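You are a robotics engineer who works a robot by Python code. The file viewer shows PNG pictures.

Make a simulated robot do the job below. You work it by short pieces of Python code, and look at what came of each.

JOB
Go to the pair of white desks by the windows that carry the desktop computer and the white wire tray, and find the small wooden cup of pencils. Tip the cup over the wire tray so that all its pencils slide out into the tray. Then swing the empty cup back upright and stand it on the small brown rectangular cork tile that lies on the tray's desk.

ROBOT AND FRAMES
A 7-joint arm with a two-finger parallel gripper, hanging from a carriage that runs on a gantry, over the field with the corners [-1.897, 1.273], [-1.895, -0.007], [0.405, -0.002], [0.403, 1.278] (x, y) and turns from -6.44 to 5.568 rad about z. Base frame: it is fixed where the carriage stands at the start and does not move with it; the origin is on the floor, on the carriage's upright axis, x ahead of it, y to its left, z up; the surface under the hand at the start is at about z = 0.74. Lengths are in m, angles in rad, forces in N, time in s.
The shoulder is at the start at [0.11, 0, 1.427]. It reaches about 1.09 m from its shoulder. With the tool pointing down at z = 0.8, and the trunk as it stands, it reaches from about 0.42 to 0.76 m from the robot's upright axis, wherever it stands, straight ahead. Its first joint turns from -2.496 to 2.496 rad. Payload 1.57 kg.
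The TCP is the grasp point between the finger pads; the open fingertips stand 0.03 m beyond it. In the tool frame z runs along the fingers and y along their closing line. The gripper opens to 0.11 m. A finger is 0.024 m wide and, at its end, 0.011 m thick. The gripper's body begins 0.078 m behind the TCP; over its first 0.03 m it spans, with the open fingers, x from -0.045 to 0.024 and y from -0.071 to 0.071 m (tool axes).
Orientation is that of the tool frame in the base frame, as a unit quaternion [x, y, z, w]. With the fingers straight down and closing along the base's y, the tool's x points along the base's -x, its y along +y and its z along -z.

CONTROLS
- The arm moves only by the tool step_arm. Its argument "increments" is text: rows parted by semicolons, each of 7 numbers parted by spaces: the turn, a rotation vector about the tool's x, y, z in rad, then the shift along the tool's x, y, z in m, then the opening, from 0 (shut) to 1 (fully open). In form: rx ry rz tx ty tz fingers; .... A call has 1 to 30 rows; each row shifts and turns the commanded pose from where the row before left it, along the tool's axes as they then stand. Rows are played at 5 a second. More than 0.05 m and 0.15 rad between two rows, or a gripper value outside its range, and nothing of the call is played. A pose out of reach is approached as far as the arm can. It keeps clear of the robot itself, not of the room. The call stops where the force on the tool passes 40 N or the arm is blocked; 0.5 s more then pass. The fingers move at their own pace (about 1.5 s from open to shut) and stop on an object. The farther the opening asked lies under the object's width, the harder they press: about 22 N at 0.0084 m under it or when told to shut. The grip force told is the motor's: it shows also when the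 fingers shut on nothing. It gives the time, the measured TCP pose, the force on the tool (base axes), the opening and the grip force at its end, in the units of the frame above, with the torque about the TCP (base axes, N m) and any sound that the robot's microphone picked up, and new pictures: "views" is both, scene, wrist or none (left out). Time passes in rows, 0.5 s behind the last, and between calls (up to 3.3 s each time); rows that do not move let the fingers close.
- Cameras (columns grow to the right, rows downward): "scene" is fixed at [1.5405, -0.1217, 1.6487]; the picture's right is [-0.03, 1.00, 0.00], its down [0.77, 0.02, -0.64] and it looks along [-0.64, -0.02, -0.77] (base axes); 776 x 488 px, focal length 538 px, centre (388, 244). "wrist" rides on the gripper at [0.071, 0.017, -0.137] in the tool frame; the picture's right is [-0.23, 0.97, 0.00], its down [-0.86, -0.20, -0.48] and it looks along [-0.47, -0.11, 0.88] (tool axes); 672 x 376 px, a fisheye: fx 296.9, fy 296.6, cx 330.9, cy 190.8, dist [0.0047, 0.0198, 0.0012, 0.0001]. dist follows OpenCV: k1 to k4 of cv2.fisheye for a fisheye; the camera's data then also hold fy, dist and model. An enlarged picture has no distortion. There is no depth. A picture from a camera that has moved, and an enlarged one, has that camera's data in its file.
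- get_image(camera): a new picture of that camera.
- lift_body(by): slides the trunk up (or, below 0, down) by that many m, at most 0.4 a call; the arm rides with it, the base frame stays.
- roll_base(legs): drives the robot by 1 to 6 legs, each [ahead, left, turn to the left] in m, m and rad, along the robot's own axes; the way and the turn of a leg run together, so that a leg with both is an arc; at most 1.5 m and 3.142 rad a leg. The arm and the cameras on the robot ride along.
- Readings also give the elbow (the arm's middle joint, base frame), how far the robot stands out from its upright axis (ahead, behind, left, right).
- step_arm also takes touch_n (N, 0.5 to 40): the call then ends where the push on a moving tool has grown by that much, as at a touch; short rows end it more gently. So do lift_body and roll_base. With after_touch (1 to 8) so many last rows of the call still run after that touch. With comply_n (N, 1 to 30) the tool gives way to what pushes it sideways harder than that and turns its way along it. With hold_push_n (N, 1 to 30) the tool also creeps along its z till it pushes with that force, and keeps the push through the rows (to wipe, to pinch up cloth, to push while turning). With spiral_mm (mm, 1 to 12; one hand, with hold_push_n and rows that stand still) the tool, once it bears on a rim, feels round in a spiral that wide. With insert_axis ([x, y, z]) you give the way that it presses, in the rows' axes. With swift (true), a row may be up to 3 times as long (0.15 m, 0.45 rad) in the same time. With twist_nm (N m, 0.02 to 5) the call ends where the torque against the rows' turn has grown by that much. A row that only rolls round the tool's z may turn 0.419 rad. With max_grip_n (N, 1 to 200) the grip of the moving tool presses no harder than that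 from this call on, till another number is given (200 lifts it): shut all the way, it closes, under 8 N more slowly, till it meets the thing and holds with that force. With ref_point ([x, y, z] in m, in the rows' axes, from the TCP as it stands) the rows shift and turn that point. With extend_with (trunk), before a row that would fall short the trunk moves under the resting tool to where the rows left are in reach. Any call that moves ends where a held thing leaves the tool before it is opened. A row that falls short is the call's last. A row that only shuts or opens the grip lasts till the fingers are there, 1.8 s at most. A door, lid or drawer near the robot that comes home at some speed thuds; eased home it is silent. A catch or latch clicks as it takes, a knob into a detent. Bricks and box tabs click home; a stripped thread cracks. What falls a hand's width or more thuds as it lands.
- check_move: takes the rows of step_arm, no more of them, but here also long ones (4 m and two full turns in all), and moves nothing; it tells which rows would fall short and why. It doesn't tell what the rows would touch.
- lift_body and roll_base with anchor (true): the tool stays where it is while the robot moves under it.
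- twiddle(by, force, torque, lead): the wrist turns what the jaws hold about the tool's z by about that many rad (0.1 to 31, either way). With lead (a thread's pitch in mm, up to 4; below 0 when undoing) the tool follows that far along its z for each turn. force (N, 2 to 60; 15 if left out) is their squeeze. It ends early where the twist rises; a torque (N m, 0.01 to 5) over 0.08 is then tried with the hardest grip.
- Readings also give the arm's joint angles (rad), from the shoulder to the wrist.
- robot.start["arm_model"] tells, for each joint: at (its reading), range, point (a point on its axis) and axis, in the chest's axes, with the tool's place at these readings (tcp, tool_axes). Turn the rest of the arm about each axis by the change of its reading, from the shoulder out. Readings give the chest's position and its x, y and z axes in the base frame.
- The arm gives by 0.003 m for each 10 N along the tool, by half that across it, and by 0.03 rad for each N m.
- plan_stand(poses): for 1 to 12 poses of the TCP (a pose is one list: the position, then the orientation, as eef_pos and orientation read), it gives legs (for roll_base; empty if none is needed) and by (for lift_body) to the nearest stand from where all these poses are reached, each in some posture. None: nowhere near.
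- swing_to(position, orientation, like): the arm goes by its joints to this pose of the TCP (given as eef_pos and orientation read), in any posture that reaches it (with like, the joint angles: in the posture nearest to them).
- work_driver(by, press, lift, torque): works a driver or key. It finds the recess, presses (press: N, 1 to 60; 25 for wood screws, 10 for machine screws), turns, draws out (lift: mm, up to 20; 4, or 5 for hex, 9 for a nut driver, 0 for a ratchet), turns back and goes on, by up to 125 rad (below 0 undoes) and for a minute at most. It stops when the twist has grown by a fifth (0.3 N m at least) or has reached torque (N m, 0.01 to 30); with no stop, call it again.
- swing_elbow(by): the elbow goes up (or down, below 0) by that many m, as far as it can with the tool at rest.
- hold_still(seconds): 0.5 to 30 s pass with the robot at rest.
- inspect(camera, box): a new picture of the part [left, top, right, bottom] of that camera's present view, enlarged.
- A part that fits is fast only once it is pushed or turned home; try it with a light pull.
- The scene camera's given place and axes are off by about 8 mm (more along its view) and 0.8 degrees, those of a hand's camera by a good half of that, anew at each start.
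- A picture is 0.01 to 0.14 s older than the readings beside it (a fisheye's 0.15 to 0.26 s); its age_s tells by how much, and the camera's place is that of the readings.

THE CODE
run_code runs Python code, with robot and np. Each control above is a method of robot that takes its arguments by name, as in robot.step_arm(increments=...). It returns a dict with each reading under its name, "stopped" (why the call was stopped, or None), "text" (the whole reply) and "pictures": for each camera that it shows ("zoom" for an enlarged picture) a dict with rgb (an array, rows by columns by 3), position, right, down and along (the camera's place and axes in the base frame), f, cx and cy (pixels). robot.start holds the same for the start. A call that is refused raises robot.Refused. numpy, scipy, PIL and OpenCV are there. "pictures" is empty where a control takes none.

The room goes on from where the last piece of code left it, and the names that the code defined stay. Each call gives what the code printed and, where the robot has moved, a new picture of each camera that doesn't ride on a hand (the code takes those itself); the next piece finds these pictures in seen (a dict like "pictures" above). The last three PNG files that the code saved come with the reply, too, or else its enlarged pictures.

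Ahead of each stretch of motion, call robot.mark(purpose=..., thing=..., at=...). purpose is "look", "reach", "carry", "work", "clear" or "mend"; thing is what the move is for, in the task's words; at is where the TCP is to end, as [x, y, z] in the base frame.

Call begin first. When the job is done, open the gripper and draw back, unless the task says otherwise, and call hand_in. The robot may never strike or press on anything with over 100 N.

Request:
begin()

```text
The code runs in /workdir/runs/start0.
clock: 0.0
eef_pos: [0.7752, 0.1435, 1.1522]
orientation: [0.001, 1.0, 0.0, 0.001]
force: [0.4, 0.5, -0.3]
torque: [-0.01, 0.02, 0.0]
gripper_width: 0.1099
gripper_force: 0.0
joint angles: [0.0, 0.621, -0.138, 0.042, 0.087, -0.675, 0.3]
elbow: [0.5695, 0.0789, 1.3935]
trunk travel left (down, up): [-0.28, 0.315]
robot x, y, heading: [0.0002, 0.0028, -0.001]
stands out: [0.837, 0.14, 0.214, 0.1]
chest position: [-0.0009, 0.0001, 1.3419]
chest axes: [[1.0, 0.0, 0.0], [0.0, 1.0, 0.0], [0.0, 0.0, 1.0]]
at 0 s; pictures: scene
```

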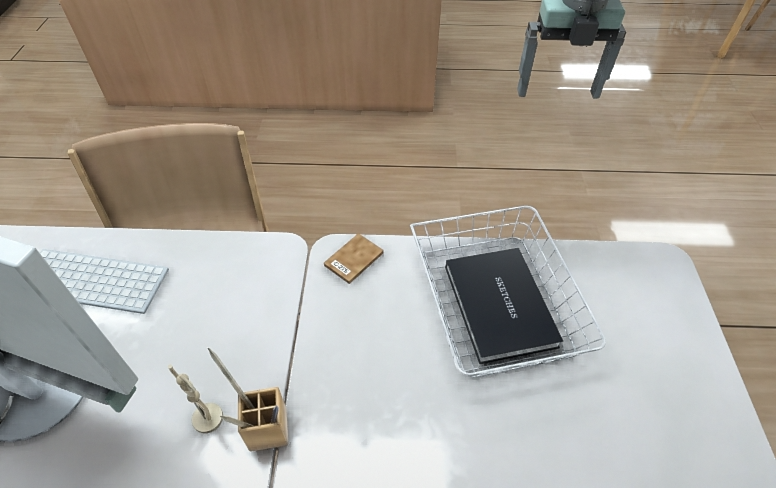

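```python
from PIL import Image
print(robot.start.keys())
print(robot.start['arm_model'])
print({k:v for k,v in robot.start['pictures']['scene'].items() if k!='rgb'})
r=robot.inspect(camera='scene',box=[160,330,320,470]); Image.fromarray(r['pictures']['zoom']['rgb']).save('a.png'); print(r['text'])
z1=r['pictures']['zoom']; print({k:v for k,v in z1.items() if k!='rgb'}, z1['rgb'].shape)
r=robot.inspect(camera='scene',box=[300,180,630,400]); Image.fromarray(r['pictures']['zoom']['rgb']).save('b.png')
z2=r['pictures']['zoom']; print({k:v for k,v in z2.items() if k!='rgb'}, z2['rgb'].shape)
r=robot.get_image(camera='wrist'); Image.fromarray(r['pictures']['wrist']['rgb']).save('c.png'); w0=r['pictures']['wrist']
print({k:v for k,v in w0.items() if k!='rgb'})
```

```text
dict_keys(['stopped', 'text', 'clock', 'eef_pos', 'orientation', 'force', 'torque', 'gripper_width', 'gripper_force', 'joint angles', 'elbow', 'trunk travel left (down, up)', 'robot x, y, heading', 'stands out', 'chest position', 'chest axes', 'pictures', 'arm_model'])
{'at': [0.0007, 0.62204, -0.13718, 0.04276, 0.08709, -0.67492, 0.30072], 'range': [[-2.46091, 2.46091], [-0.41888, 0.64577], [-0.62832, 0.62832], [-0.29671, 0.64577], [-2.86234, 2.86234], [-0.68068, 0.68068], [-3.00197, 3.00197]], 'point': [[0.11, 0.0, 0.085], [0.2097, -0.0001, -0.0739], [0.3337, 0.0087, -0.0361], [0.5682, 0.079, 0.0525], [0.6241, 0.0963, 0.0811], [0.7744, 0.1429, 0.0419], [0.7744, 0.1429, -0.0181]], 'axis': [[0.0, 0.0, -1.0], [-0.0022, -3.0, 0.0], [0.5816, -0.0004, -1.9136], [1.0344, -3.8511, 0.3153], [0.8583, 0.2664, 0.4386], [0.8886, -2.8654, 0.0018], [0.0001, -0.0006, -1.0]], 'slides': [False, False, False, False, False, False, False], 'tcp': [0.7745, 0.1428, -0.1911], 'tool_axes': [[-1.0, -0.0001, -0.0001], [-0.0001, 1.0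, -0.0006], [0.0001, -0.0006, -1.0]]}
{'position': array([ 1.5405, -0.1217,  1.6487]), 'right': array([-0.0299,  0.9996,  0.    ]), 'down': array([ 0.7667,  0.023 , -0.6416]), 'along': array([-0.6413, -0.0192, -0.7671]), 'f': 537.6, 'cx': 388.0, 'cy': 244.0, 'age_s': 0.063}
3.49 times; it has an f, cx and cy of its own
{'position': array([ 1.5405, -0.1217,  1.6487]), 'right': array([-0.0299,  0.9996,  0.    ]), 'down': array([ 0.7667,  0.023 , -0.6416]), 'along': array([-0.6413, -0.0192, -0.7671]), 'f': 1874.1, 'cx': 903.9, 'cy': -299.8, 'age_s': 0.063} (488, 776, 3)
{'position': array([ 1.5405, -0.1217,  1.6487]), 'right': array([-0.0299,  0.9996,  0.    ]), 'down': array([ 0.7667,  0.023 , -0.6416]), 'along': array([-0.6413, -0.0192, -0.7671]), 'f': 1192.6, 'cx': 217.2, 'cy': 142.0, 'age_s': 0.063} (488, 776, 3)
{'position': array([0.703 , 0.1605, 1.2877]), 'right': array([2.274e-01, 9.738e-01, 3.000e-04]), 'down': array([ 0.855 , -0.1999,  0.4785]), 'along': array([ 0.466 , -0.1086, -0.8781]), 'f': 296.9, 'cx': 330.9, 'cy': 190.8, 'fy': 296.6, 'dist': array([0.0047, 0.0198, 0.0012, 0.0001]), 'model': 'fisheye', 'age_s': 0.163}
at 0 s; pictures: a.png, b.png, c.png
```

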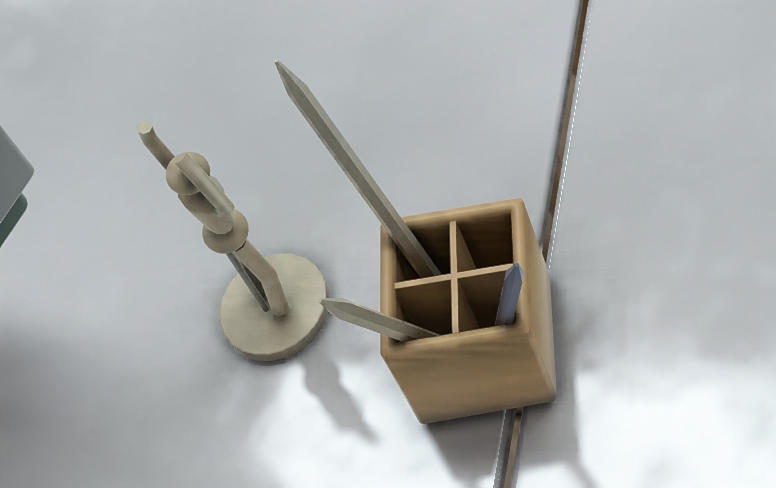

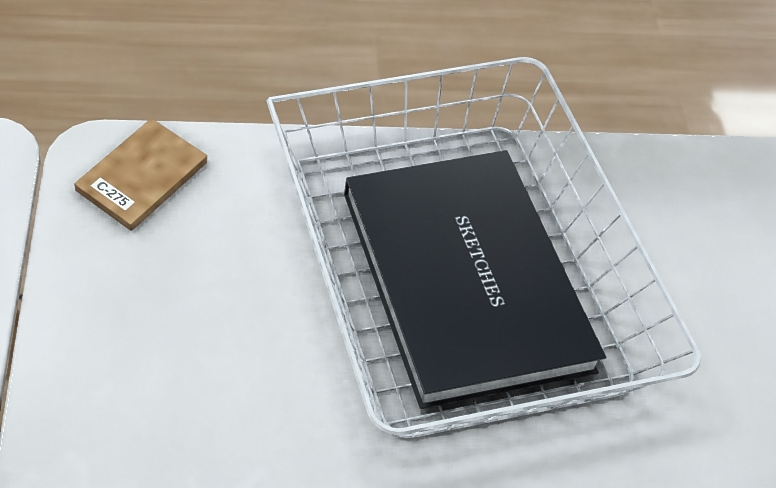

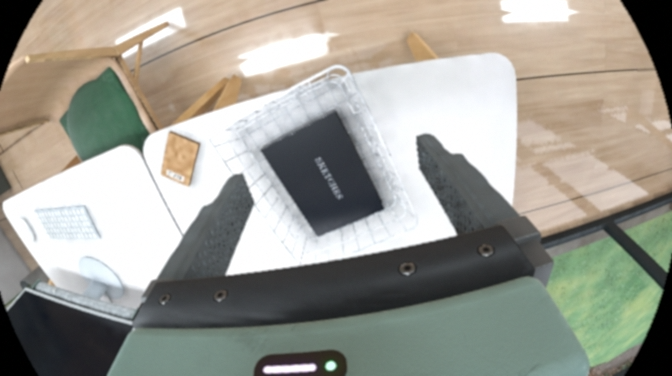

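```python
import cv2
from scipy.spatial.transform import Rotation as Rot
np.set_printoptions(precision=4,suppress=True,linewidth=150)
def ray(c,u,v):
    if c.get('model')=='fisheye':
        K=np.array([[c['f'],0,c['cx']],[0,c['fy'],c['cy']],[0,0,1]])
        p=cv2.fisheye.undistortPoints(np.array([[[u,v]]],float),K,np.array(c['dist'],float))[0,0]
        x,y=p
    else:
        x=(u-c['cx'])/c['f']; y=(v-c['cy'])/c['f']
    d=np.array(c['along'])+x*np.array(c['right'])+y*np.array(c['down'])
    return np.array(c['position']),d/np.linalg.norm(d)
def onz(c,u,v,z):
    o,d=ray(c,u,v); return o+d*(z-o[2])/d[2]
def proj(c,p):
    q=np.array(p)-c['position']; x,y,z=q@c['right'],q@c['down'],q@c['along']
    if c.get('model')=='fisheye':
        r=np.hypot(x,y); th=np.arctan2(r,z); k=c['dist']
        td=th*(1+k[0]*th**2+k[1]*th**4+k[2]*th**6+k[3]*th**8)
        return np.array([c['cx']+c['f']*td*x/r,c['cy']+c['fy']*td*y/r])
    return np.array([c['cx']+c['f']*x/z,c['cy']+c['f']*y/z])
def tri(obs):
    A=np.zeros((3,3));b=np.zeros(3)
    rs=[ray(*o) for o in obs]
    for o,d in rs:
        M=np.eye(3)-np.outer(d,d);A+=M;b+=M@o
    p=np.linalg.solve(A,b)
    return p,[np.linalg.norm(np.cross(p-o,d)) for o,d in rs]
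def zoom(cam,box,name):
    r=robot.inspect(camera=cam,box=box); z=r['pictures']['zoom']; Image.fromarray(z['rgb']).save(name); return z
print('cup bottom',onz(z1,421,424,.74),onz(z1,556,400,.74))
for z in (.80,.82,.83,.84):
    P=[onz(z1,*p,z) for p in [(381,356),(533,328),(523,198),(381,223)]]
    print(z,np.array(P))
print('mannequin',onz(z1,273,305,.75))
print('tile',[onz(z2,*p,.75) for p in [(151,120),(207,155),(131,223),(75,185)]])
print('book',[onz(z2,*p,.78) for p in [(346,178),(507,151),(606,357),(421,392)]])
for a,b in [((346,178),(261,149)),((507,151),(337,110)),((606,357),(385,208)),((421,392),(317,236)),((151,120),(169,131)),((207,155),(200,142)),((131,223),(190,185)),((75,185),(161,174)),((268,99),(213,134)),((535,59),(345,67))]:
    print(tri([(z2,*a),(w0,*b)]))
zc=zoom('scene',[215,375,305,460],'a.png')
zw=zoom('wrist',[130,40,450,290],'b.png')
zt=zoom('scene',[305,215,405,300],'c.png')
```

```text
cup bottom [ 1.2383 -0.3616  0.74  ] [ 1.2251 -0.2988  0.74  ]
0.8 [[ 1.2284 -0.37    0.8   ]
 [ 1.2133 -0.3026  0.8   ]
 [ 1.1498 -0.3175  0.8   ]
 [ 1.1646 -0.3834  0.8   ]]
0.82 [[ 1.2357 -0.3641  0.82  ]
 [ 1.2211 -0.2983  0.82  ]
 [ 1.159  -0.3129  0.82  ]
 [ 1.1734 -0.3772  0.82  ]]
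0.83 [[ 1.2394 -0.3612  0.83  ]
 [ 1.2249 -0.2962  0.83  ]
 [ 1.1636 -0.3105  0.83  ]
 [ 1.1778 -0.3741  0.83  ]]
0.84 [[ 1.2431 -0.3583  0.84  ]
 [ 1.2288 -0.2941  0.84  ]
 [ 1.1682 -0.3082  0.84  ]
 [ 1.1823 -0.371   0.84  ]]
mannequin [ 1.1864 -0.443   0.75  ]
tile [array([ 0.7626, -0.2111,  0.75  ]), array([ 0.806 , -0.1536,  0.75  ]), array([ 0.8897, -0.2213,  0.75  ]), array([ 0.8467, -0.2781,  0.75  ])]
book [array([ 0.8541, -0.0229,  0.78  ]), array([0.8172, 0.1302, 0.78  ]), array([1.0358, 0.1842, 0.78  ]), array([1.0725, 0.029 , 0.78  ])]
(array([ 0.8557, -0.0162,  0.7772]), [np.float64(0.007226473451971037), np.float64(0.007226473451971011)])
(array([0.8177, 0.1375, 0.7784]), [np.float64(0.007059760336604412), np.float64(0.007059760336604516)])
(array([1.0354, 0.1905, 0.7784]), [np.float64(0.0056489946873325425), np.float64(0.005648994687332473)])
(array([1.0731, 0.0362, 0.7772]), [np.float64(0.007028951883588329), np.float64(0.007028951883588317)])
(array([ 0.772 , -0.2047,  0.7538]), [np.float64(0.007291680123689148), np.float64(0.0072916801236891345)])
(array([ 0.8145, -0.1462,  0.7528]), [np.float64(0.008670819989415287), np.float64(0.008670819989415369)])
(array([ 0.8994, -0.2126,  0.754 ]), [np.float64(0.009682126322681499), np.float64(0.009682126322681384)])
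(array([ 0.8565, -0.2709,  0.7548]), [np.float64(0.00756091298469861), np.float64(0.0075609129846985436)])
(array([ 0.7941, -0.0864,  0.8109]), [np.float64(0.011819676340083808), np.float64(0.01181967634008386)])
(array([0.7425, 0.1654, 0.8264]), [np.float64(0.007740777053510064), np.float64(0.007740777053510089)])
at 0 s; pictures: a.png, b.png, c.png
```

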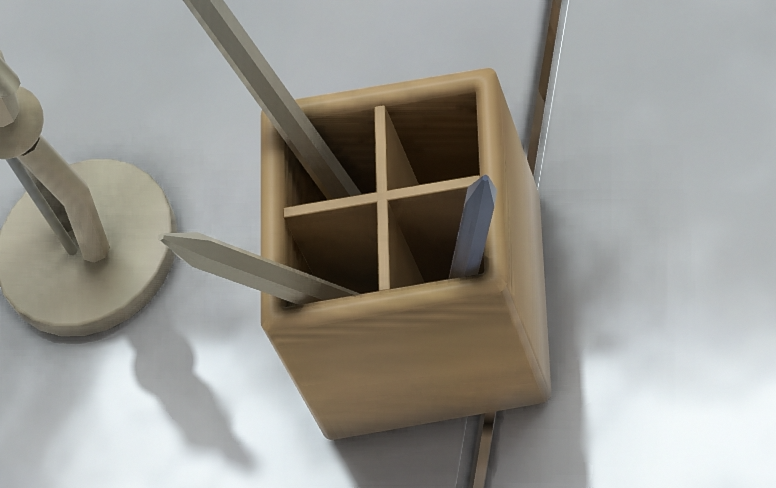

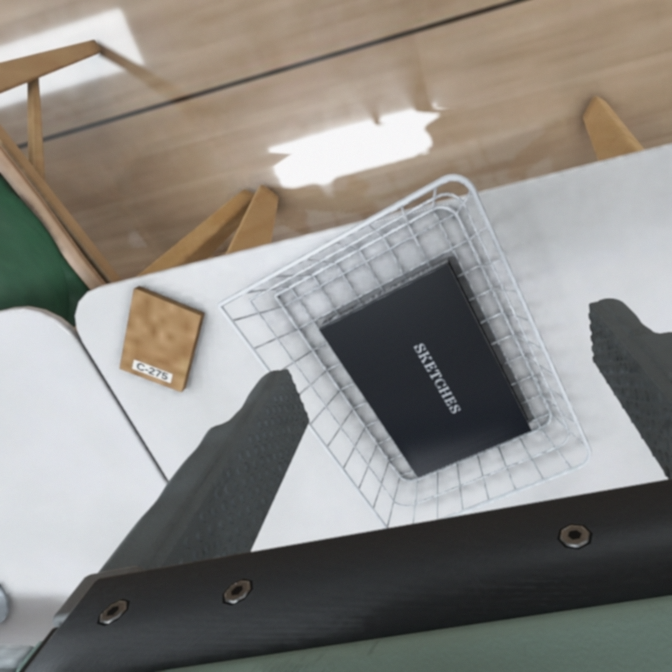

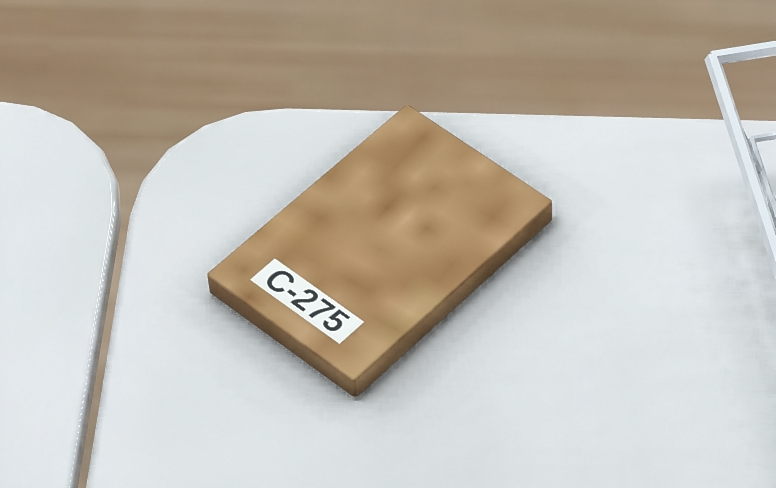

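```python
za=zoom('scene',[395,195,555,300],'a.png')
zb=zoom('scene',[430,280,620,395],'b.png')
zg=zoom('scene',[490,0,660,110],'c.png')
```

```text
at 0 s; pictures: a.png, b.png, c.png
```

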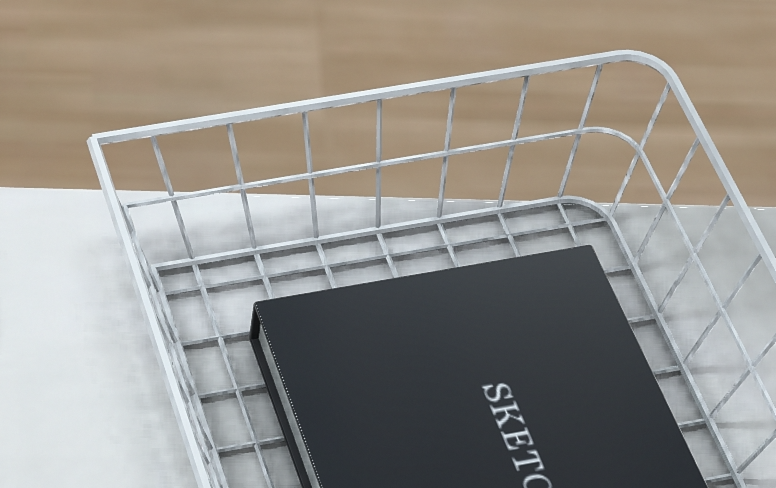

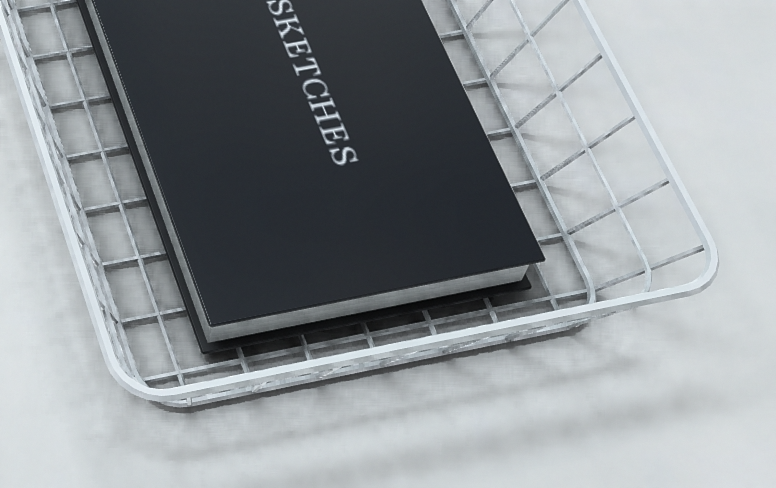

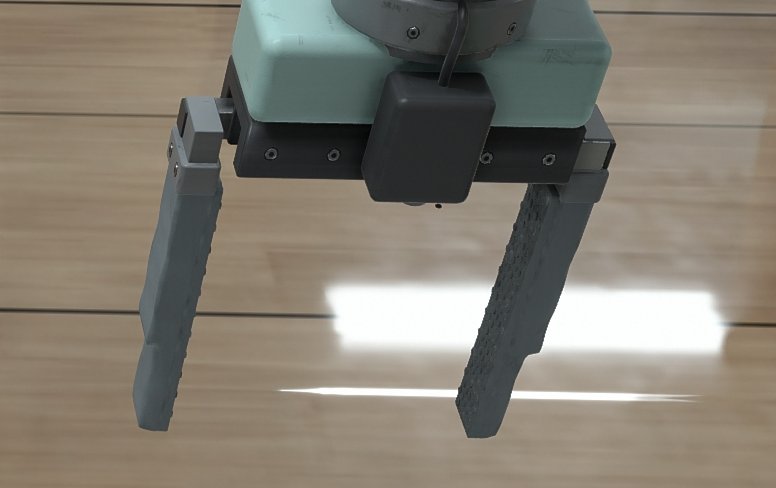

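```python
st=robot.start
R0=Rot.from_quat(st['orientation']).as_matrix(); p0=np.array(st['eef_pos'])
for s in (-1,1):
    print('tip',s,[proj(zg,p0+R0@np.array([x,s*y,0.03])) for x,y in [(-.008,.055),(-.008,.066),(0.008,.055)]], proj(w0,p0+R0@np.array([0.008,s*.06,.03])),proj(zw,p0+R0@np.array([0.008,s*.06,.03])))
print('tray bottom',onz(za,153,268,.745),onz(za,590,197,.745),onz(zb,160,408,.745),onz(zb,600,320,.745))
for z in (.81,.82,.83):
  print('tray rim',onz(za,90,137,z),onz(za,660,48,z),onz(zb,122,405,z),onz(zb,728,285,z))
am=st['arm_model']; AT=np.array(am['at']); PT=np.array(am['point']); AX=np.array(am['axis']); RG=np.array(am['range']); SC=np.linalg.norm(AX,axis=1)
TCP0=np.array(am['tcp']); TA0=np.array(am['tool_axes']).T
def fk(q,base=(0,0,0),cz=1.3419):
    R=Rot.from_rotvec([0,0,base[2]]).as_matrix(); t=np.array([base[0],base[1],cz]); pts=[]
    for i in range(7):
        pts.append(R@PT[i]+t)
        Ri=Rot.from_rotvec(AX[i]*(q[i]-AT[i])).as_matrix()
        t=t+R@(PT[i]-Ri@PT[i]); R=R@Ri
    return R@TCP0+t,R@TA0,np.array(pts)
from scipy.optimize import least_squares
def ik(p,R,q0,base=(0,0,0),cz=1.3419,w=0.003):
    def f(q):
        pp,RR,_=fk(q,base,cz)
        return np.r_[pp-p,0.3*Rot.from_matrix(RR@R.T).as_rotvec(),w*(q-q0)*SC]
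    s=least_squares(f,np.clip(q0,RG[:,0]+1e-4,RG[:,1]-1e-4),bounds=(RG[:,0],RG[:,1]))
    return s.x,np.linalg.norm(f(s.x)[:6])
def toolR(h,p,roll=0):
    # heading h, pitch p below level, camera on top at roll 0 (degrees)
    h,p,roll=np.radians([h,p,roll])
    z=np.array([np.cos(h)*np.cos(p),np.sin(h)*np.cos(p),-np.sin(p)])
    x=np.array([np.cos(h)*np.sin(p),np.sin(h)*np.sin(p),np.cos(p)])
    return np.c_[x,np.cross(z,x),z]@Rot.from_rotvec([0,0,roll]).as_matrix()
print(fk(np.array(st['joint angles'])))
rng=np.random.default_rng(0)
def multi(p,R,base,cz,n=12):
    out=[]
    for i in range(n):
        q0=rng.uniform(RG[:,0],RG[:,1])*0.7
        q,e=ik(p,R,q0,base,cz,w=1e-4)
        if e<1e-3: out.append(np.r_[np.degrees(q*SC),fk(q,base,cz)[2][3][2]*100])
    return np.round(np.array(out))
for name,p,R,b in [('side cam top',[1.2,-.325,.795],toolR(-77,25),(0.4,0,0)),('front cam below',[1.2,-.33,.795],toolR(13,25,180),(0.4,0,0)),('pour',[1.05,.11,.92],toolR(-35,10,150),(0.2,0,0)),('place',[.83,-.21,.81],toolR(-38,25),(0.1,0,0))]:
    print(name); print(multi(np.array(p),R,b,1.3419))
```

```text
tip -1 [array([185.3123, 441.3411]), array([155.5449, 440.7775]), array([179.4737, 416.0959])] [236.4904 176.7997] [276.0442 374.447 ]
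tip 1 [array([483.8221, 446.9926]), array([513.7569, 447.5594]), array([474.533 , 421.6187])] [424.8333 136.3815] [605.0346 303.1516]
tray bottom [ 0.8071 -0.0649  0.745 ] [0.7573 0.1438 0.745 ] [1.0966 0.0123 0.745 ] [1.047  0.2162 0.745 ]
tray rim [ 0.7846 -0.0963  0.81  ] [0.7209 0.1688 0.81  ] [ 1.1276 -0.0129  0.81  ] [1.0641 0.25   0.81  ]
tray rim [ 0.7936 -0.0966  0.82  ] [0.7307 0.1653 0.82  ] [ 1.1325 -0.0142  0.82  ] [1.0698 0.2455 0.82  ]
tray rim [ 0.8026 -0.0969  0.83  ] [0.7405 0.1618 0.83  ] [ 1.1375 -0.0155  0.83  ] [1.0755 0.2411 0.83  ]
(array([0.7731, 0.1436, 1.1483]), array([[-1.    , -0.0028, -0.0061],
       [-0.0028,  1.    , -0.002 ],
       [ 0.0062, -0.002 , -1.    ]]), array([[ 0.11  ,  0.    ,  1.4269],
       [ 0.2097, -0.    ,  1.268 ],
       [ 0.3338,  0.0089,  1.3054],
       [ 0.5684,  0.0797,  1.3932],
       [ 0.6245,  0.0972,  1.4215],
       [ 0.7744,  0.144 ,  1.3813],
       [ 0.7741,  0.1439,  1.3213]]))
side cam top
[]
front cam below
[]
pour
[[-15.  58.   3.   2.  77.  48. -88. 108.]
 [-16.  54.   4.  12.  83.  47. -97. 105.]
 [-22.  60.  12.  -2.  78.  45. -85. 109.]
 [-23.  53. -12.   8. -98. -70.  86. 105.]
 [-27.  54.  -8.   5. -96. -68.  89. 105.]
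 [-25.  53. -11.   8. -97. -69.  87. 105.]
 [-23.  53. -13.   8. -98. -70.  86. 105.]
 [-23.  53. -13.   8. -98. -70.  86. 105.]
 [-19.  60.   7.  -2.  77.  47. -86. 109.]
 [-28.  55.  -6.   2. -96. -68.  91. 106.]
 [-24.  59.  15.  -2.  79.  44. -85. 109.]]
place
[[  54.   13.  -35.   48.   79.    8.   68.   94.]
 [  42.   16.  -53.   42. -118.  -33. -103.  100.]
 [ -28.   53.   51.  -17.   27.   12. -172.  110.]
 [ -42.   24.   42.  -10. -109.  -23.   -5.   98.]
 [  21.   21.    2.   53.  123.   17.   64.   91.]
 [  50.   12.  -56.   27. -141.  -38.  -84.  100.]
 [  52.   14.  -33.   49.   83.    9.   66.   93.]
 [  36.   18.  -16.   52.  108.   13.   61.   91.]
 [  62.   10.  -42.   45.   62.    7.   75.   95.]
 [ -46.   24.   49.   20.  -33.  -29.  -83.  100.]
 [  47.   13.  -55.   32. -134.  -36.  -89.  100.]]
at 0 s; pictures: none, as the robot has not moved
```

```python
def quat(R): return Rot.from_matrix(R).as_quat().tolist()
for dz in (-0.12,-0.2,-0.27):
  for name,p,R,b in [('side cam top 25',[1.2,-.32,.795],toolR(-77,25),(0.4,0,0)),('front cam below 25',[1.195,-.33,.795],toolR(13,25,180),(0.4,0,0)),('front cam top 25',[1.195,-.33,.795],toolR(13,25,0),(0.4,0,0))]:
    print(dz,name); print(multi(np.array(p),R,b,1.3419+dz,n=6))
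for p,R in [([1.2,-.32,.795],toolR(-77,25)),([1.195,-.33,.795],toolR(13,25,180))]:
    print(robot.plan_stand(poses=[p+quat(R)])['text'])
```

```text
-0.12 side cam top 25
[]
-0.12 front cam below 25
[[ 20.  56.  13.   9. -94.  43.  82.  95.]
 [ 30.  51.  27.  39.  78. -67. -75.  93.]
 [ 21.  55.  12.  13. -97.  42.  85.  94.]
 [ 33.  51.  22.  44.  73. -68. -71.  93.]]
-0.12 front cam top 25
[[  59.   66.  -14.  -10.   78.  -48.   66.  101.]
 [  61.   64.  -17.   -2.   71.  -49.   75.  100.]
 [  65.   59.  -24.   17.   55.  -53.   94.   97.]
 [  22.   66.   36.  -16.   92.  -67.   61.  102.]
 [  25.   52.   33.   29.   84.  -67.   97.   95.]
 [  35.   72.   -8.  -24.  -78.   36. -128.  104.]]
-0.2 side cam top 25
[[ -4.  73.   9.   6. -64. -69. -88.  97.]
 [ 26.  74. -34.  -3. -76. -81. -76.  99.]
 [ 16.  78. -20. -14. -74. -74. -69. 101.]
 [ -1.  75.   5.  -2. -68. -68. -81.  98.]
 [ -5.  71.  11.  13. -62. -70. -93.  96.]]
-0.2 front cam below 25
[[  30.   52.   29.   63.   71.  -76.  -50.   86.]
 [  25.   53.   37.   56.   77.  -75.  -55.   88.]
 [  17.   80.   18.  -30.  -83.   45.   58.  102.]
 [  12.   56.   26.   23. -101.   50.  100.   88.]
 [  77.   64.  -45.   21.   39.  -54.  -68.   94.]
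 [  75.   69.  -40.    8.   50.  -48.  -78.   97.]]
-0.2 front cam top 25
[[  13.   55.   25.   25. -103.   49.  -78.   87.]
 [  21.   53.   14.   34. -112.   49.  -71.   85.]
 [  76.   60.  -62.  -11. -128.   17.  -89.   96.]
 [  54.   84.  -37.  -35.  -70.   27. -130.  105.]
 [  12.   55.   25.   24. -102.   50.  -79.   87.]
 [  10.   57.   28.   19.  -99.   50.  -82.   89.]]
-0.27 side cam top 25
[[ -12.   69.   44.    1.  127.   42.   83.   90.]
 [ -13.   77.   25.   14.  -57.  -70. -103.   93.]
 [   5.   64.   -3.   56.  -62.  -90. -123.   84.]
 [  33.   68.  -20.   14.  107.   64.   85.   87.]]
-0.27 front cam below 25
[[ 33.  95.  -6. -49. -72.  38.  49. 105.]
 [ 14.  90.  23. -40. -87.  45.  59. 102.]
 [ 38.  95. -14. -49. -70.  37.  49. 105.]
 [ 25.  57.  39.  67.  75. -82. -42.  83.]
 [  3.  79.  65.  -6.  76. -79. -96.  97.]
 [ 32.  95.  -3. -49. -74.  39.  49. 105.]]
-0.27 front cam top 25
[[  71.   87.  -34.  -30.   85.  -43.   69.  100.]
 [  15.   57.   24.   36. -113.   56.  -63.   81.]
 [  15.   57.   24.   36. -113.   56.  -63.   81.]
 [  26.   56.    8.   43. -124.   56.  -58.   80.]
 [  79.   57.  -54.   54.   22.  -78.  130.   86.]
 [   4.   81.   63.  -10.   75.  -77.   81.   98.]]
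legs: [[0.4051, 0.0008, 0.0]]
by: -0.2
legs: [[0.4051, 0.0008, 0.0]]
by: -0.2
at 0 s; pictures: scene
```

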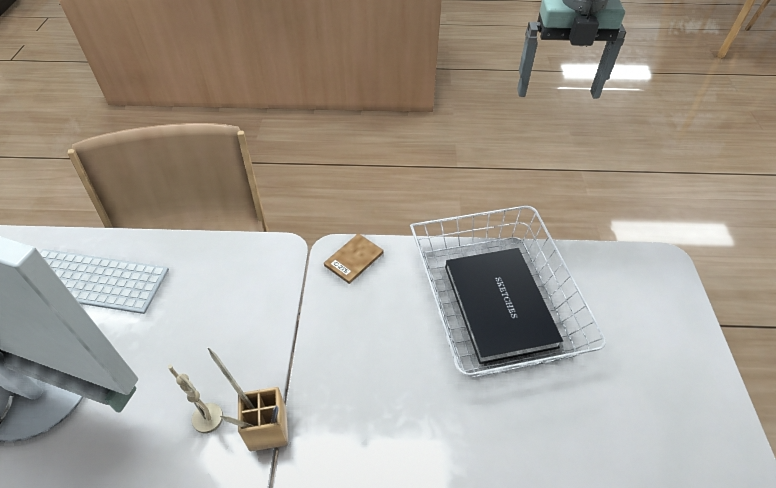

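```python
# chain: (distance along link before joint, joint index, axis in local frame); zero pose hangs straight down
CH=[(0.0,0,(0,0,-1)),(0.085,1,(0,-1,0)),(.065,1,(0,-1,0)),(.065,1,(0,-1,0)),(.065,2,(-1,0,0)),(.065,2,(-1,0,0))]+[(.065,3,(0,-1,0))]*4+[(.065,4,(0,0,-1)),(.0593,5,(0,-1,0)),(.065,5,(0,-1,0)),(.065,5,(0,-1,0)),(.06,6,(0,0,-1))]
def rotm(a,t):
    a=np.array(a,float);K=np.array([[0,-a[2],a[1]],[a[2],0,-a[0]],[-a[1],a[0],0]]);return np.eye(3)+np.sin(t)*K+(1-np.cos(t))*K@K
TOOL=np.diag([-1.,1,-1])
def fk(q,base=(0,0,0),cz=1.3419):
    R=rotm((0,0,1),base[2]); t=np.array([base[0],base[1],cz])+R@np.array([.11,0,.085]); pts=[]
    for d,j,a in CH:
        t=t-d*R[:,2]; pts.append(t); R=R@rotm(a,q[j])
    return t-0.173*R[:,2],R@TOOL,np.array(pts)
p,R,pts=fk(AT,cz=0); print(p,TCP0);print(R);print(pts[[0,3,5,9,10,13,14]]-PT)
def multi(p,R,base,cz,n=12):
    out=[]
    for i in range(n):
        q0=rng.uniform(RG[:,0],RG[:,1])*0.7
        q,e=ik(p,R,q0,base,cz,w=1e-4)
        if e<1e-3:
            P=fk(q,base,cz)[2]; out.append(np.r_[np.degrees(q*SC),P[9]*100,P[:13,2].min()*100])
    return np.round(np.array(out))
for dz in (-0.12,-0.2,-0.27):
  for name,p,R,b in [('side cam top 25',[1.2,-.32,.795],toolR(-77,25),(0.4,0,0)),('front cam below 25',[1.195,-.33,.795],toolR(13,25,180),(0.4,0,0)),('front cam top 25',[1.195,-.33,.795],toolR(13,25,0),(0.4,0,0))]:
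    print(dz,name); print(multi(np.array(p),R,b,1.3419+dz,n=6))
```

```text
[ 0.7733  0.1425 -0.1909] [ 0.7745  0.1428 -0.1911]
[[-1.      0.0001  0.0006]
 [ 0.0001  1.     -0.0005]
 [-0.0006 -0.0005 -1.    ]]
[[ 0.      0.      0.    ]
 [-0.0003  0.      0.0002]
 [-0.0005  0.      0.0001]
 [-0.0011 -0.0002  0.    ]
 [-0.0012 -0.0002 -0.0001]
 [-0.0012 -0.0002  0.0002]
 [-0.0012 -0.0003  0.0002]]
-0.12 side cam top 25
[[  4.  66.   0.  10. -68. -69. -84.  94.  -3.  97.  92.]
 [ -1.  68.   7.   6. 114.  67.  97.  94.  -3.  98.  92.]
 [ -1.  78.   7. -16. -73. -62. -70.  96.  -3. 102.  93.]
 [ 11.  66.  -9.  10. 109.  71.  97.  94.  -4.  97.  92.]
 [ -2.  69.   8.   5. -66. -66. -82.  95.  -3.  98.  92.]]
-0.12 front cam below 25
[[  16.   47.   36.   37.  -95.   61.  105.   78.  -25.   93.   91.]
 [  54.   96.  -17.  -59.  -72.   48.   39.   84.  -32.  108.   93.]
 [  39.   46.    7.   49.   63.  -63.  -69.   78.  -26.   91.   91.]
 [-112.  -47.   34.  -38. -142.  -60.  -73.   78.  -26.   92.   91.]
 [   2.   51.   51.   18.  -85.   63.   94.   80.  -24.   95.   92.]
 [   4.   50.   49.   21.  -86.   62.   96.   79.  -24.   95.   92.]]
-0.12 front cam top 25
[[  20.   47.   32.   40.  -98.   61.  -73.   78.  -26.   92.   91.]
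 [ -97.  -72.   50.   15. -113.  -36.   80.   78.  -31.  101.   92.]
 [  70.   90.  -39.  -45.  104.  -41.   49.   81.  -32.  106.   93.]
 [ -96.  -61.   51.   -2.   48.   42.  -86.   77.  -30.   98.   92.]
 [-117.  -46.   27.  -43. -139.  -62.  108.   78.  -26.   92.   91.]]
-0.2 side cam top 25
[[  -4.   61.   12.   36.  -56.  -77. -105.   93.   -2.   90.   90.]
 [  16.   61.  -17.   35.  109.   80.   77.   93.   -3.   90.   90.]
 [ -23.   71.   36.   10.  -54.  -64.  -96.   94.   -0.   94.   92.]
 [  12.   60.  -11.   37.  112.   79.   76.   93.   -3.   90.   90.]]
-0.2 front cam below 25
[[ -12.   58.   70.    9.  -86.   70.   97.   81.  -23.   93.   92.]
 [  91.   87.  -65.  -23. -102.   34.   83.   77.  -32.  100.   92.]
 [  45.   47.   -2.   65.   51.  -72.  -55.   78.  -26.   85.   85.]
 [ -13.   65.   72.    1.  -90.   71.   91.   82.  -22.   95.   92.]
 [  92.   57.  -63.   16. -152.   51.  112.   76.  -28.   92.   91.]]
-0.2 front cam top 25
[[   2.   48.   58.   35.  -87.   66.  -68.   78.  -25.   90.   90.]
 [  34.   47.   16.   63. -117.   70.  -55.   78.  -27.   86.   85.]
 [  66.   46.  -35.   57.   31.  -72.  119.   79.  -25.   87.   86.]
 [  12.   47.   46.   48.  -95.   66.  -61.   78.  -26.   88.   88.]
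 [  61.   46.  -28.   60.   35.  -73.  121.   79.  -25.   86.   86.]
 [  46.   47.   -3.   65.   51.  -72.  125.   78.  -26.   85.   85.]]
-0.27 side cam top 25
[[ -21.   67.   36.   32.  -46.  -76. -111.   94.   -1.   88.   88.]
 [  17.   63.  -21.   45.  109.   85.   67.   94.   -3.   86.   85.]
 [  -4.  111.   15.  -57.  -86.  -61.  -60.   98.   -3.  104.   93.]
 [ -28.   72.   44.   19.  -48.  -69. -107.   94.   -0.   91.   90.]
 [  30.   65.  -38.   35.  -78.  -86. -108.   93.   -4.   88.   87.]
 [  18.   63.  -22.   44.  108.   85.   67.   94.   -3.   86.   86.]]
-0.27 front cam below 25
[[-118.  -49.   31.  -68. -148.  -81.  -51.   80.  -26.   83.   81.]
 [  65.   49.  -35.   66.   29.  -80.  -52.   80.  -26.   83.   82.]
 [  49.   50.   -9.   72.   45.  -80.  -47.   79.  -27.   82.   80.]
 [  43.   50.    2.   72.   52.  -79.  -46.   79.  -27.   82.   80.]
 [  38.   50.   11.   71.   58.  -77.  -46.   79.  -28.   82.   80.]]
-0.27 front cam top 25
[[  20.   50.   40.   62. -103.   72.  -49.   78.  -28.   84.   82.]
 [  97.   66.  -72.   14.   29.  -52.  120.   76.  -30.   90.   90.]
 [  32.   50.   21.   69. -115.   75.  -46.   78.  -28.   82.   81.]
 [  -8.   54.   71.   29.  -87.   73.  -66.   79.  -24.   88.   87.]
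 [  -7.   54.   71.   30.   93.  -73.  115.   79.  -24.   88.   87.]]
at 0 s; pictures: none, as the robot has not moved
```

```python
from scipy.spatial.transform import Slerp
def line(p0,R0,p1,R1,n,ease=True):
    s=np.arange(1,n+1)/n
    if ease: s=0.5*s+0.5*(3*s**2-2*s**3)
    sl=Slerp([0,1],Rot.from_matrix([R0,R1]))
    return [(np.array(p0)+(np.array(p1)-p0)*t,sl(min(t,1)).as_matrix()) for t in s]
def sim(path,q,base,cz,every=3):
    for i,(p,R) in enumerate(path):
        q,e=ik(p,R,q,base,cz)
        P=fk(q,base,cz)[2]
        if i%every==every-1 or i==len(path)-1: print(i,np.round(np.degrees(q*SC)),'err %.4f'%e,'elbow',P[9].round(2),'minz',P[:,2].min().round(3))
    return q
def pourR(phi,m,p,theta):
    phi_,m_,p_,t_=np.radians([phi,m,p,theta])
    u=np.array([np.sin(phi_)*np.cos(m_),np.sin(phi_)*np.sin(m_),np.cos(phi_)])
    h=m_+np.arccos(np.clip((-np.sin(t_)+np.cos(phi_)*np.sin(p_))/(np.sin(phi_)*np.cos(p_)),-1,1))
    z=np.array([np.cos(h)*np.cos(p_),np.sin(h)*np.cos(p_),-np.sin(p_)])
    x=(u+np.sin(t_)*z)/np.cos(t_)
    return np.c_[x,np.cross(z,x),z]
q=np.array(st['joint angles']); B=(0.4,0.002,np.radians(-25)); cz=1.3419-0.14
p,R,_=fk(q,B,cz); print(p)
Rg=toolR(-77,22); pg=np.array([1.203,-.325,.795]); pp=pg-0.12*Rg[:,2]
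q=sim(line(p,R,pp,Rg,18),q,B,cz); q=sim(line(pp,Rg,pg,Rg,6),q,B,cz)
B=(0.2,0.06,0); cz+=0.14
p,R,_=fk(q,B,cz); print(p,np.degrees(np.arctan2(R[1,2],R[0,2])))
p1=np.array([1.03,.11,.9]);R1=pourR(90,193,15,22); p2=np.array([1.06,.12,.96]); R2=pourR(145,193,3,22)
q=sim(line(p,R,p1,R1,9),q,B,cz);q=sim(line(p1,R1,p2,R2,9),q,B,cz)
print('place without base move')
p3=np.array([.835,-.205,.9]); R3=toolR(-37,22)
q1=sim(line(p2,R2,p3,R3,24),q,B,cz); q1=sim(line(p3,R3,p3-[0,0,.093],R3,6),q1,B,cz)
```

```text
[ 1.1602 -0.1943  1.0081]
2 [ -15.  107.   -1.    3.   -9. -114.   -0.] err 0.0137 elbow [ 0.96 -0.12  1.25] minz 1.128
5 [ -20.  103.   -3.    3.  -22. -113.  -18.] err 0.0291 elbow [ 0.98 -0.07  1.21] minz 1.116
8 [ -25.   96.   -4.    1.  -37. -108.  -38.] err 0.0303 elbow [ 0.98 -0.02  1.16] minz 1.06
11 [ -29.   89.   -5.   -1.  -51. -101.  -55.] err 0.0154 elbow [0.97 0.02 1.1 ] minz 0.996
14 [-22.  91. -18. -22. -60. -90. -57.] err 0.0002 elbow [0.97 0.02 1.08] minz 0.939
17 [-14.  95. -31. -41. -66. -81. -54.] err 0.0000 elbow [0.95 0.02 1.08] minz 0.905
2 [-13.  89. -24. -33. -72. -77. -58.] err 0.0000 elbow [ 0.96 -0.02  1.05] minz 0.882
5 [-20.  75.  -6.  -8. -75. -72. -72.] err 0.0006 elbow [ 0.95 -0.05  0.99] minz 0.86
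[1.0655 0.1028 0.9352] -51.91948660671283
2 [-13.  67. -16.   4. -80. -76. -46.] err 0.0000 elbow [0.7  0.24 1.09] minz 0.983
5 [-23.  68.  -6.  -2. -81. -76.  -0.] err 0.0005 elbow [0.69 0.25 1.08] minz 0.96
8 [-25.  68.  -5.  -5. -81. -77.  32.] err 0.0061 elbow [0.69 0.26 1.08] minz 0.948
2 [-20.  51.  -9.  30. -84. -73.  29.] err 0.0000 elbow [0.65 0.23 1.03] minz 0.96
5 [-20.  41.  -8.  47. -86. -61.  45.] err 0.0000 elbow [0.62 0.21 1.  ] minz 0.969
8 [-21.  38.  -4.  50. -90. -53.  65.] err 0.0000 elbow [0.62 0.2  0.98] minz 0.969
place without base move
2 [-16.  31.  -6.  64. -85. -48.  42.] err 0.0000 elbow [0.59 0.17 0.96] minz 0.963
5 [-11.  22.  -9.  79. -75. -43.  10.] err 0.0000 elbow [0.56 0.15 0.95] minz 0.947
8 [ -7.  14.  -7.  93. -57. -42. -29.] err 0.0000 elbow [0.53 0.11 0.94] minz 0.937
11 [ -5.   8.   2. 105. -39. -49. -62.] err 0.0000 elbow [0.51 0.07 0.93] minz 0.931
14 [ -2.   3.  13. 113. -26. -56. -86.] err 0.0000 elbow [0.48 0.02 0.93] minz 0.932
17 [   2.   -0.   24.  118.  -18.  -61. -104.] err 0.0000 elbow [ 0.46 -0.02  0.94] minz 0.939
20 [   5.   -3.   33.  119.  -13.  -63. -117.] err 0.0000 elbow [ 0.44 -0.05  0.95] minz 0.948
23 [   7.   -5.   40.  119.  -11.  -63. -125.] err 0.0000 elbow [ 0.42 -0.07  0.95] minz 0.955
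2 [   2.   -6.   36.  109.  -18.  -55. -120.] err 0.0000 elbow [ 0.42 -0.07  0.94] minz 0.918
5 [  -1.   -6.   32.   98.  -26.  -48. -114.] err 0.0000 elbow [ 0.42 -0.06  0.92] minz 0.872
at 0 s; pictures: none, as the robot has not moved
```

```python
robot.mark(purpose='reach',thing='wooden cup of pencils',at=[1.203,-0.325,0.795])
th=np.radians(-25); d=np.array([0.398,0.0])
V=np.array([[np.sin(th)/th,-(1-np.cos(th))/th],[(1-np.cos(th))/th,np.sin(th)/th]]); leg=np.linalg.solve(V,d); print(leg)
r=robot.roll_base(legs=[[float(leg[0]),float(leg[1]),float(th)]]); print(r['text']); last=r
w1=robot.get_image(camera='wrist')['pictures']['wrist']; Image.fromarray(w1['rgb']).save('a.png')
```

```text
[0.3917 0.0868]
clock: 2.6
eef_pos: [1.1569, -0.1925, 1.1519]
orientation: [0.214, 0.977, 0.0, 0.0]
force: [-0.2, -0.5, -0.3]
torque: [-0.02, 0.04, -0.05]
gripper_width: 0.1099
gripper_force: 0.1
joint angles: [0.0, 0.621, -0.138, 0.042, 0.087, -0.675, 0.3]
elbow: [0.9446, -0.1641, 1.3947]
trunk travel left (down, up): [-0.28, 0.315]
robot x, y, heading: [0.3954, 0.0021, -0.431]
stands out: [0.837, 0.14, 0.214, 0.1]
chest position: [0.3958, 0.0011, 1.342]
chest axes: [[0.9091, -0.4167, 0.0], [0.4167, 0.9091, 0.0], [0.0, 0.0001, 1.0]]
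at 3 s; pictures: scene, a.png
```

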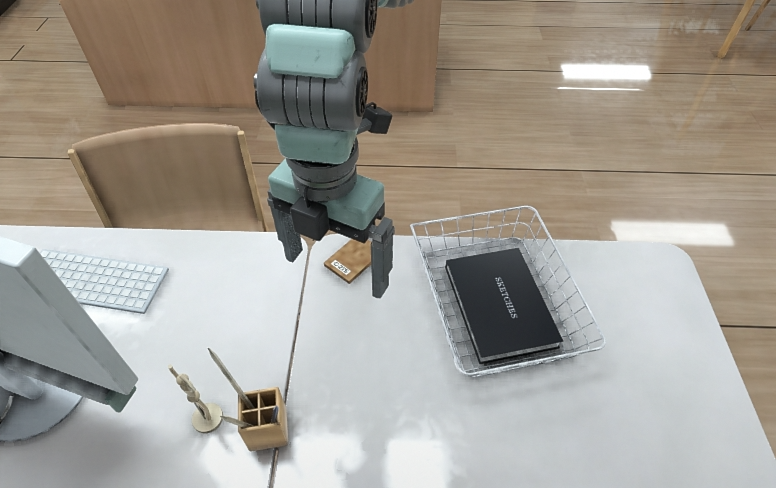

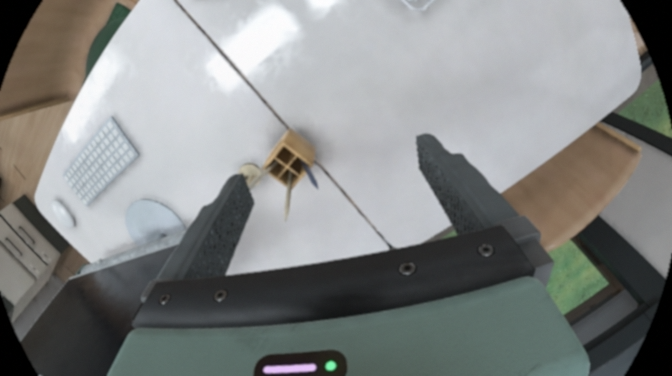

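```python
zw1=zoom('wrist',[225,115,345,235],'a.png'); print({k:v for k,v in zw1.items() if k!='rgb'})
zg1=zoom('scene',[240,90,420,310],'b.png')
R1_=Rot.from_quat(last['orientation']).as_matrix(); p1_=np.array(last['eef_pos'])
for s in (-1,1):
    print('tip',s,[proj(zg1,p1_+R1_@np.array([x,s*y,0.03])) for x,y in [(-.008,.055),(-.008,.066),(0.008,.055)]])
print(proj(zg1,zw1['position']))
```

```text
{'position': array([ 1.1006, -0.1471,  1.2898]), 'right': array([ 0.6111,  0.7915, -0.0005]), 'down': array([ 0.6949, -0.5362,  0.4793]), 'along': array([ 0.3791, -0.2933, -0.8776]), 'f': 1563.5, 'cx': 595.3, 'cy': 426.6, 'age_s': 0.168}
tip -1 [array([314.8928, 393.7604]), array([298.1967, 386.787 ]), array([330.2951, 373.5357])]
tip 1 [array([490.9923, 467.3124]), array([509.571 , 475.0722]), array([504.622 , 445.0398])]
[490.5422 111.6225]
at 3 s; pictures: a.png, b.png
```

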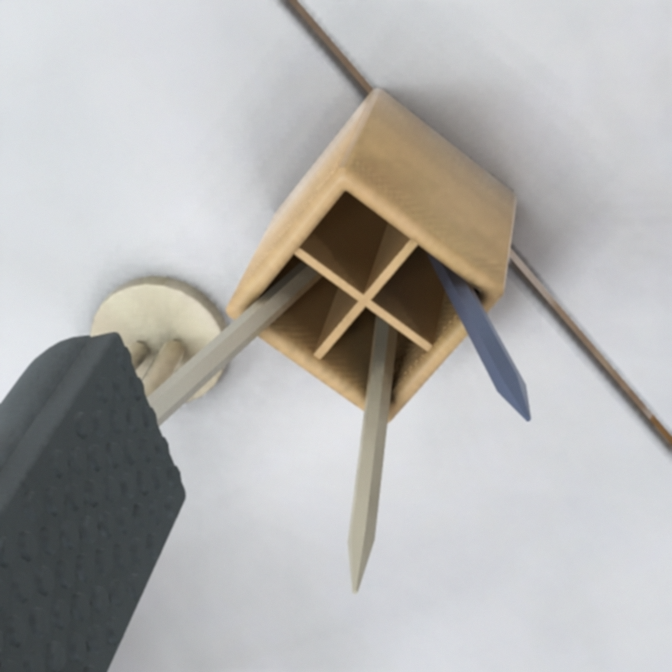

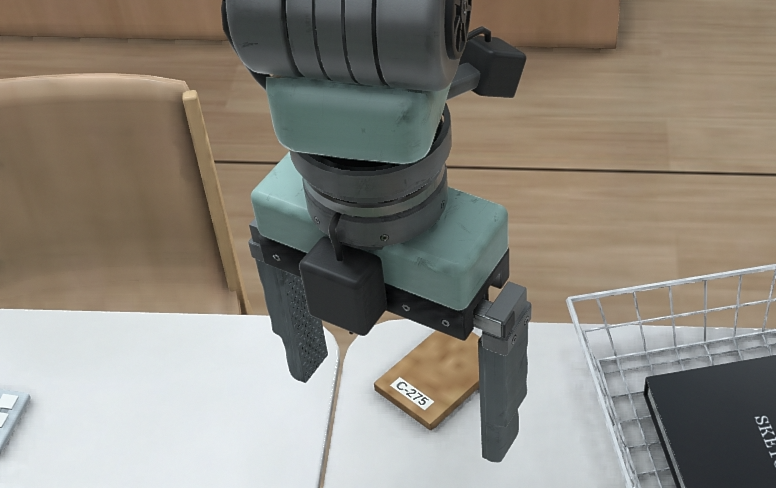

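```python
def adj(c,e,kind):
    c2=dict(c); 
    if kind=='s':
        Rr=Rot.from_rotvec(e[3:]).as_matrix(); c2['position']=c['position']+e[:3]
    else:
        Rt=kind; Rr=Rot.from_rotvec(Rt@e[3:]).as_matrix(); c2['position']=c['position']+Rt@e[:3]
    for k in ('right','down','along'): c2[k]=Rr@c[k]
    return c2
OBS={ 'book0':[(za,'s',255,302),(zw,R0,319,326)],'book1':[(za,'s',592,245),(zw,R0,449,262)],'book2':[(zb,'s',544,262),(zw,R0,530,429)],'book3':[(zb,'s',210,326),(zw,R0,417,478)],
 'tile0':[(zt,'s',409,105),(zw,R0,135,288)],'tile1':[(zt,'s',552,202),(zw,R0,202,314)],'tile2':[(zt,'s',356,380),(zw,R0,182,391)],'tile3':[(zt,'s',208,274),(zw,R0,120,368)],
 'tray0':[(za,'s',92,139),(zw,R0,221,305)],
 'cross':[(zc,'s',382,197),(zw1,R1_,364,300)],'d_near':[(zc,'s',380,107),(zw1,R1_,297,251)],'d_right':[(zc,'s',285,212),(zw1,R1_,317,357)],'in_nl':[(zc,'s',476,92),(zw1,R1_,346,191)],
 'blue':[(zc,'s',485,176),(zw1,R1_,529,420)],'pen2':[(zc,'s',162,238),(zw1,R1_,356,592)],'bot_fl':[(zc,'s',551,399),(zw1,R1_,517,194)]}
KN=[(zg,'s',p0+R0@np.array([-.008,-.0605,.03]),154,430),(zg,'s',p0+R0@np.array([-.008,.0605,.03]),482,437),
    (zg1,'s',p1_+R1_@np.array([-.008,-.0605,.03]),298,380),(zg1,'s',p1_+R1_@np.array([-.008,.0605,.03]),490.5,460),
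    (zw,R0,p0+R0@np.array([.008,-.0605,.03]),277,372),(zw,R0,p0+R0@np.array([.008,.0605,.03]),606,300)]
def bundle():
    names=list(OBS)
    X0=np.array([tri([(c,u,v) for c,k,u,v in OBS[n]])[0] for n in names])
    def f(x):
        es,ew=x[:6],x[6:12]; X=x[12:].reshape(-1,3)
        res=[es[:3]/.007,es[3:]/.01,ew[:3]/.003,ew[3:]/.006]
        for n,P in zip(names,X):
            for c,k,u,v in OBS[n]:
                c2=adj(c,es if isinstance(k,str) else ew,k) if isinstance(k,str) else adjw(c,ew,k)
                dist=np.linalg.norm(P-c['position'])
                res.append((proj(c2,P)-[u,v])/c['f']/(0.001 if isinstance(k,str) else np.hypot(0.002,0.0007/dist)))
        for c,k,P,u,v in KN:
            c2=adj(c,es,k) if isinstance(k,str) else adjw(c,ew,k)
            res.append((proj(c2,P)-[u,v])/c['f']*np.linalg.norm(P-c['position'])/np.array([.001,.002]))
        return np.concatenate(res)
    s=least_squares(f,np.r_[np.zeros(12),X0.ravel()])
    print('cost',s.cost,'scene',s.x[:6],'wrist',s.x[6:12])
    return s.x[:6],s.x[6:12],dict(zip(names,s.x[12:].reshape(-1,3)))
def adjw(c,e,Rt):
    c2=dict(c); Rr=Rot.from_rotvec(Rt@e[3:]).as_matrix(); c2['position']=c['position']+Rt@e[:3]
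    for k in ('right','down','along'): c2[k]=Rr@c[k]
    return c2
es,ew,X=bundle()
for k,v in X.items(): print(k,v)
S=lambda c:adj(c,es,'s')
print('mannequin',onz(S(z1),273,305,.748))
print([onz(S(zc),*p,X['in_nl'][2]) for p in [(261,328),(507,288),(494,67),(261,108)]])
```

```text
cost 7.099083028805876 scene [ 0.0009  0.001   0.0021  0.005  -0.0078 -0.003 ] wrist [ 0.      0.0006 -0.0028  0.0021  0.009   0.0023]
book0 [ 0.8548 -0.0138  0.7689]
book1 [0.8191 0.1407 0.7709]
book2 [1.0402 0.1939 0.7687]
book3 [1.0783 0.0398 0.7716]
tile0 [ 0.7722 -0.2019  0.751 ]
tile1 [ 0.8168 -0.1452  0.7487]
tile2 [ 0.9012 -0.2126  0.7495]
tile3 [ 0.8558 -0.2702  0.75  ]
tray0 [ 0.7991 -0.0874  0.8122]
cross [ 1.2118 -0.3279  0.8358]
d_near [ 1.1864 -0.3329  0.8366]
d_right [ 1.2172 -0.353   0.8369]
in_nl [ 1.1812 -0.3072  0.8366]
blue [ 1.2425 -0.2807  0.9263]
pen2 [ 1.2578 -0.3575  0.9203]
bot_fl [ 1.2356 -0.2902  0.7492]
mannequin [ 1.1934 -0.4364  0.748 ]
[array([ 1.2488, -0.3531,  0.8366]), array([ 1.2363, -0.2896,  0.8366]), array([ 1.1738, -0.3029,  0.8366]), array([ 1.1878, -0.3656,  0.8366])]
at 3 s; pictures: none, as the robot has not moved
```

```python
robot.mark(purpose='reach',thing='wooden cup of pencils',at=[1.212,-0.328,0.796])
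last=robot.lift_body(by=-0.15); print(last['text'])
def cur(r=None):
    r=r or last
    return np.array(r['eef_pos']),Rot.from_quat(r['orientation']).as_matrix()
def curbase(r=None):
    r=r or last
    c=r['chest position']; a=r['chest axes'][0]
    return (c[0],c[1],np.arctan2(a[1],a[0])),c[2]
def rows(p,R,path,g):
    out=[]; g=np.broadcast_to(g,len(path)); mx=[0,0]
    for (p2,R2),gi in zip(path,g):
        rv=Rot.from_matrix(R.T@R2).as_rotvec(); t=R.T@(p2-p)
        mx=[max(mx[0],np.linalg.norm(rv)),max(mx[1],np.linalg.norm(t))]
        out.append(' '.join('%.5f'%v for v in [*rv,*t,gi])); p,R=p2,R2
    print('rows',len(out),'max',np.round(mx,3))
    return '; '.join(out)
Rg=toolR(-78,22); pg=np.array([1.2118,-.328,.796]); pp=pg-0.115*Rg[:,2]
p,R=cur(); B,cz=curbase(); q=np.array(last['joint angles'])
path=line(p,R,pp,Rg,19)
s=np.arange(1,20)/19; s=0.5*s+0.5*(3*s**2-2*s**3)
path=[(a+np.array([-0.045,0,0.0])*4*t*(1-t),b) for (a,b),t in zip(path,s)]
q1=sim(path,q,B,cz); sim(line(pp,Rg,pg,Rg,6),q1,B,cz)
inc=rows(p,R,path,1.0)
print(robot.check_move(increments=rows(p,R,path+line(pp,Rg,pg,Rg,6),1.0))['text'])
```

```text
clock: 5.2
eef_pos: [1.1593, -0.1908, 1.0015]
orientation: [0.214, 0.977, 0.0, 0.0]
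force: [-0.3, 0.1, -0.4]
torque: [-0.02, 0.03, 0.0]
gripper_width: 0.1099
gripper_force: 0.0
joint angles: [-0.009, 0.623, -0.131, 0.044, 0.084, -0.675, 0.297]
elbow: [0.9447, -0.162, 1.245]
trunk travel left (down, up): [-0.13, 0.465]
robot x, y, heading: [0.3959, 0.0021, -0.431]
stands out: [0.837, 0.14, 0.214, 0.1]
chest position: [0.3955, 0.0019, 1.1922]
chest axes: [[0.9089, -0.4169, 0.0001], [0.4169, 0.9089, 0.0], [-0.0001, 0.0, 1.0]]
2 [ -14.  107.   -1.    3.   -8. -116.    0.] err 0.0026 elbow [ 0.96 -0.12  1.24] minz 1.119
5 [ -19.  104.   -3.    3.  -20. -117.  -17.] err 0.0067 elbow [ 0.97 -0.08  1.21] minz 1.115
8 [ -24.   98.   -4.    1.  -35. -113.  -35.] err 0.0057 elbow [ 0.98 -0.03  1.16] minz 1.064
11 [ -25.   92.   -9.   -4.  -48. -105.  -50.] err 0.0001 elbow [0.97 0.   1.11] minz 1.004
14 [-17.  92. -24. -19. -56. -95. -55.] err 0.0000 elbow [0.96 0.01 1.09] minz 0.95
17 [-14.  90. -29. -26. -65. -87. -61.] err 0.0000 elbow [0.95 0.01 1.06] minz 0.912
18 [-13.  90. -30. -28. -68. -85. -62.] err 0.0000 elbow [0.95 0.01 1.06] minz 0.904
2 [-16.  83. -18. -18. -73. -80. -68.] err 0.0001 elbow [ 0.95 -0.02  1.02] minz 0.882
5 [-21.  75.  -4.  -5. -73. -72. -75.] err 0.0098 elbow [ 0.95 -0.05  0.99] minz 0.864
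rows 19 max [0.156 0.012]
rows 25 max [0.156 0.023]
would fall short: row 4, 5, 6, 7, 8, 9, 10, 11, 12, 13, 14, 15, 16, 17, 18, 19, 20, 21, 22, 23, 24, 25 (row 4: joint 6 at its end (1 is at the shoulder); short by 0.008 m and 0.122 rad; the last pose is in reach with the trunk moved by -0.05 m; with extend_with the robot looks for a place from which the rows are in reach)
at 5 s; pictures: scene
```

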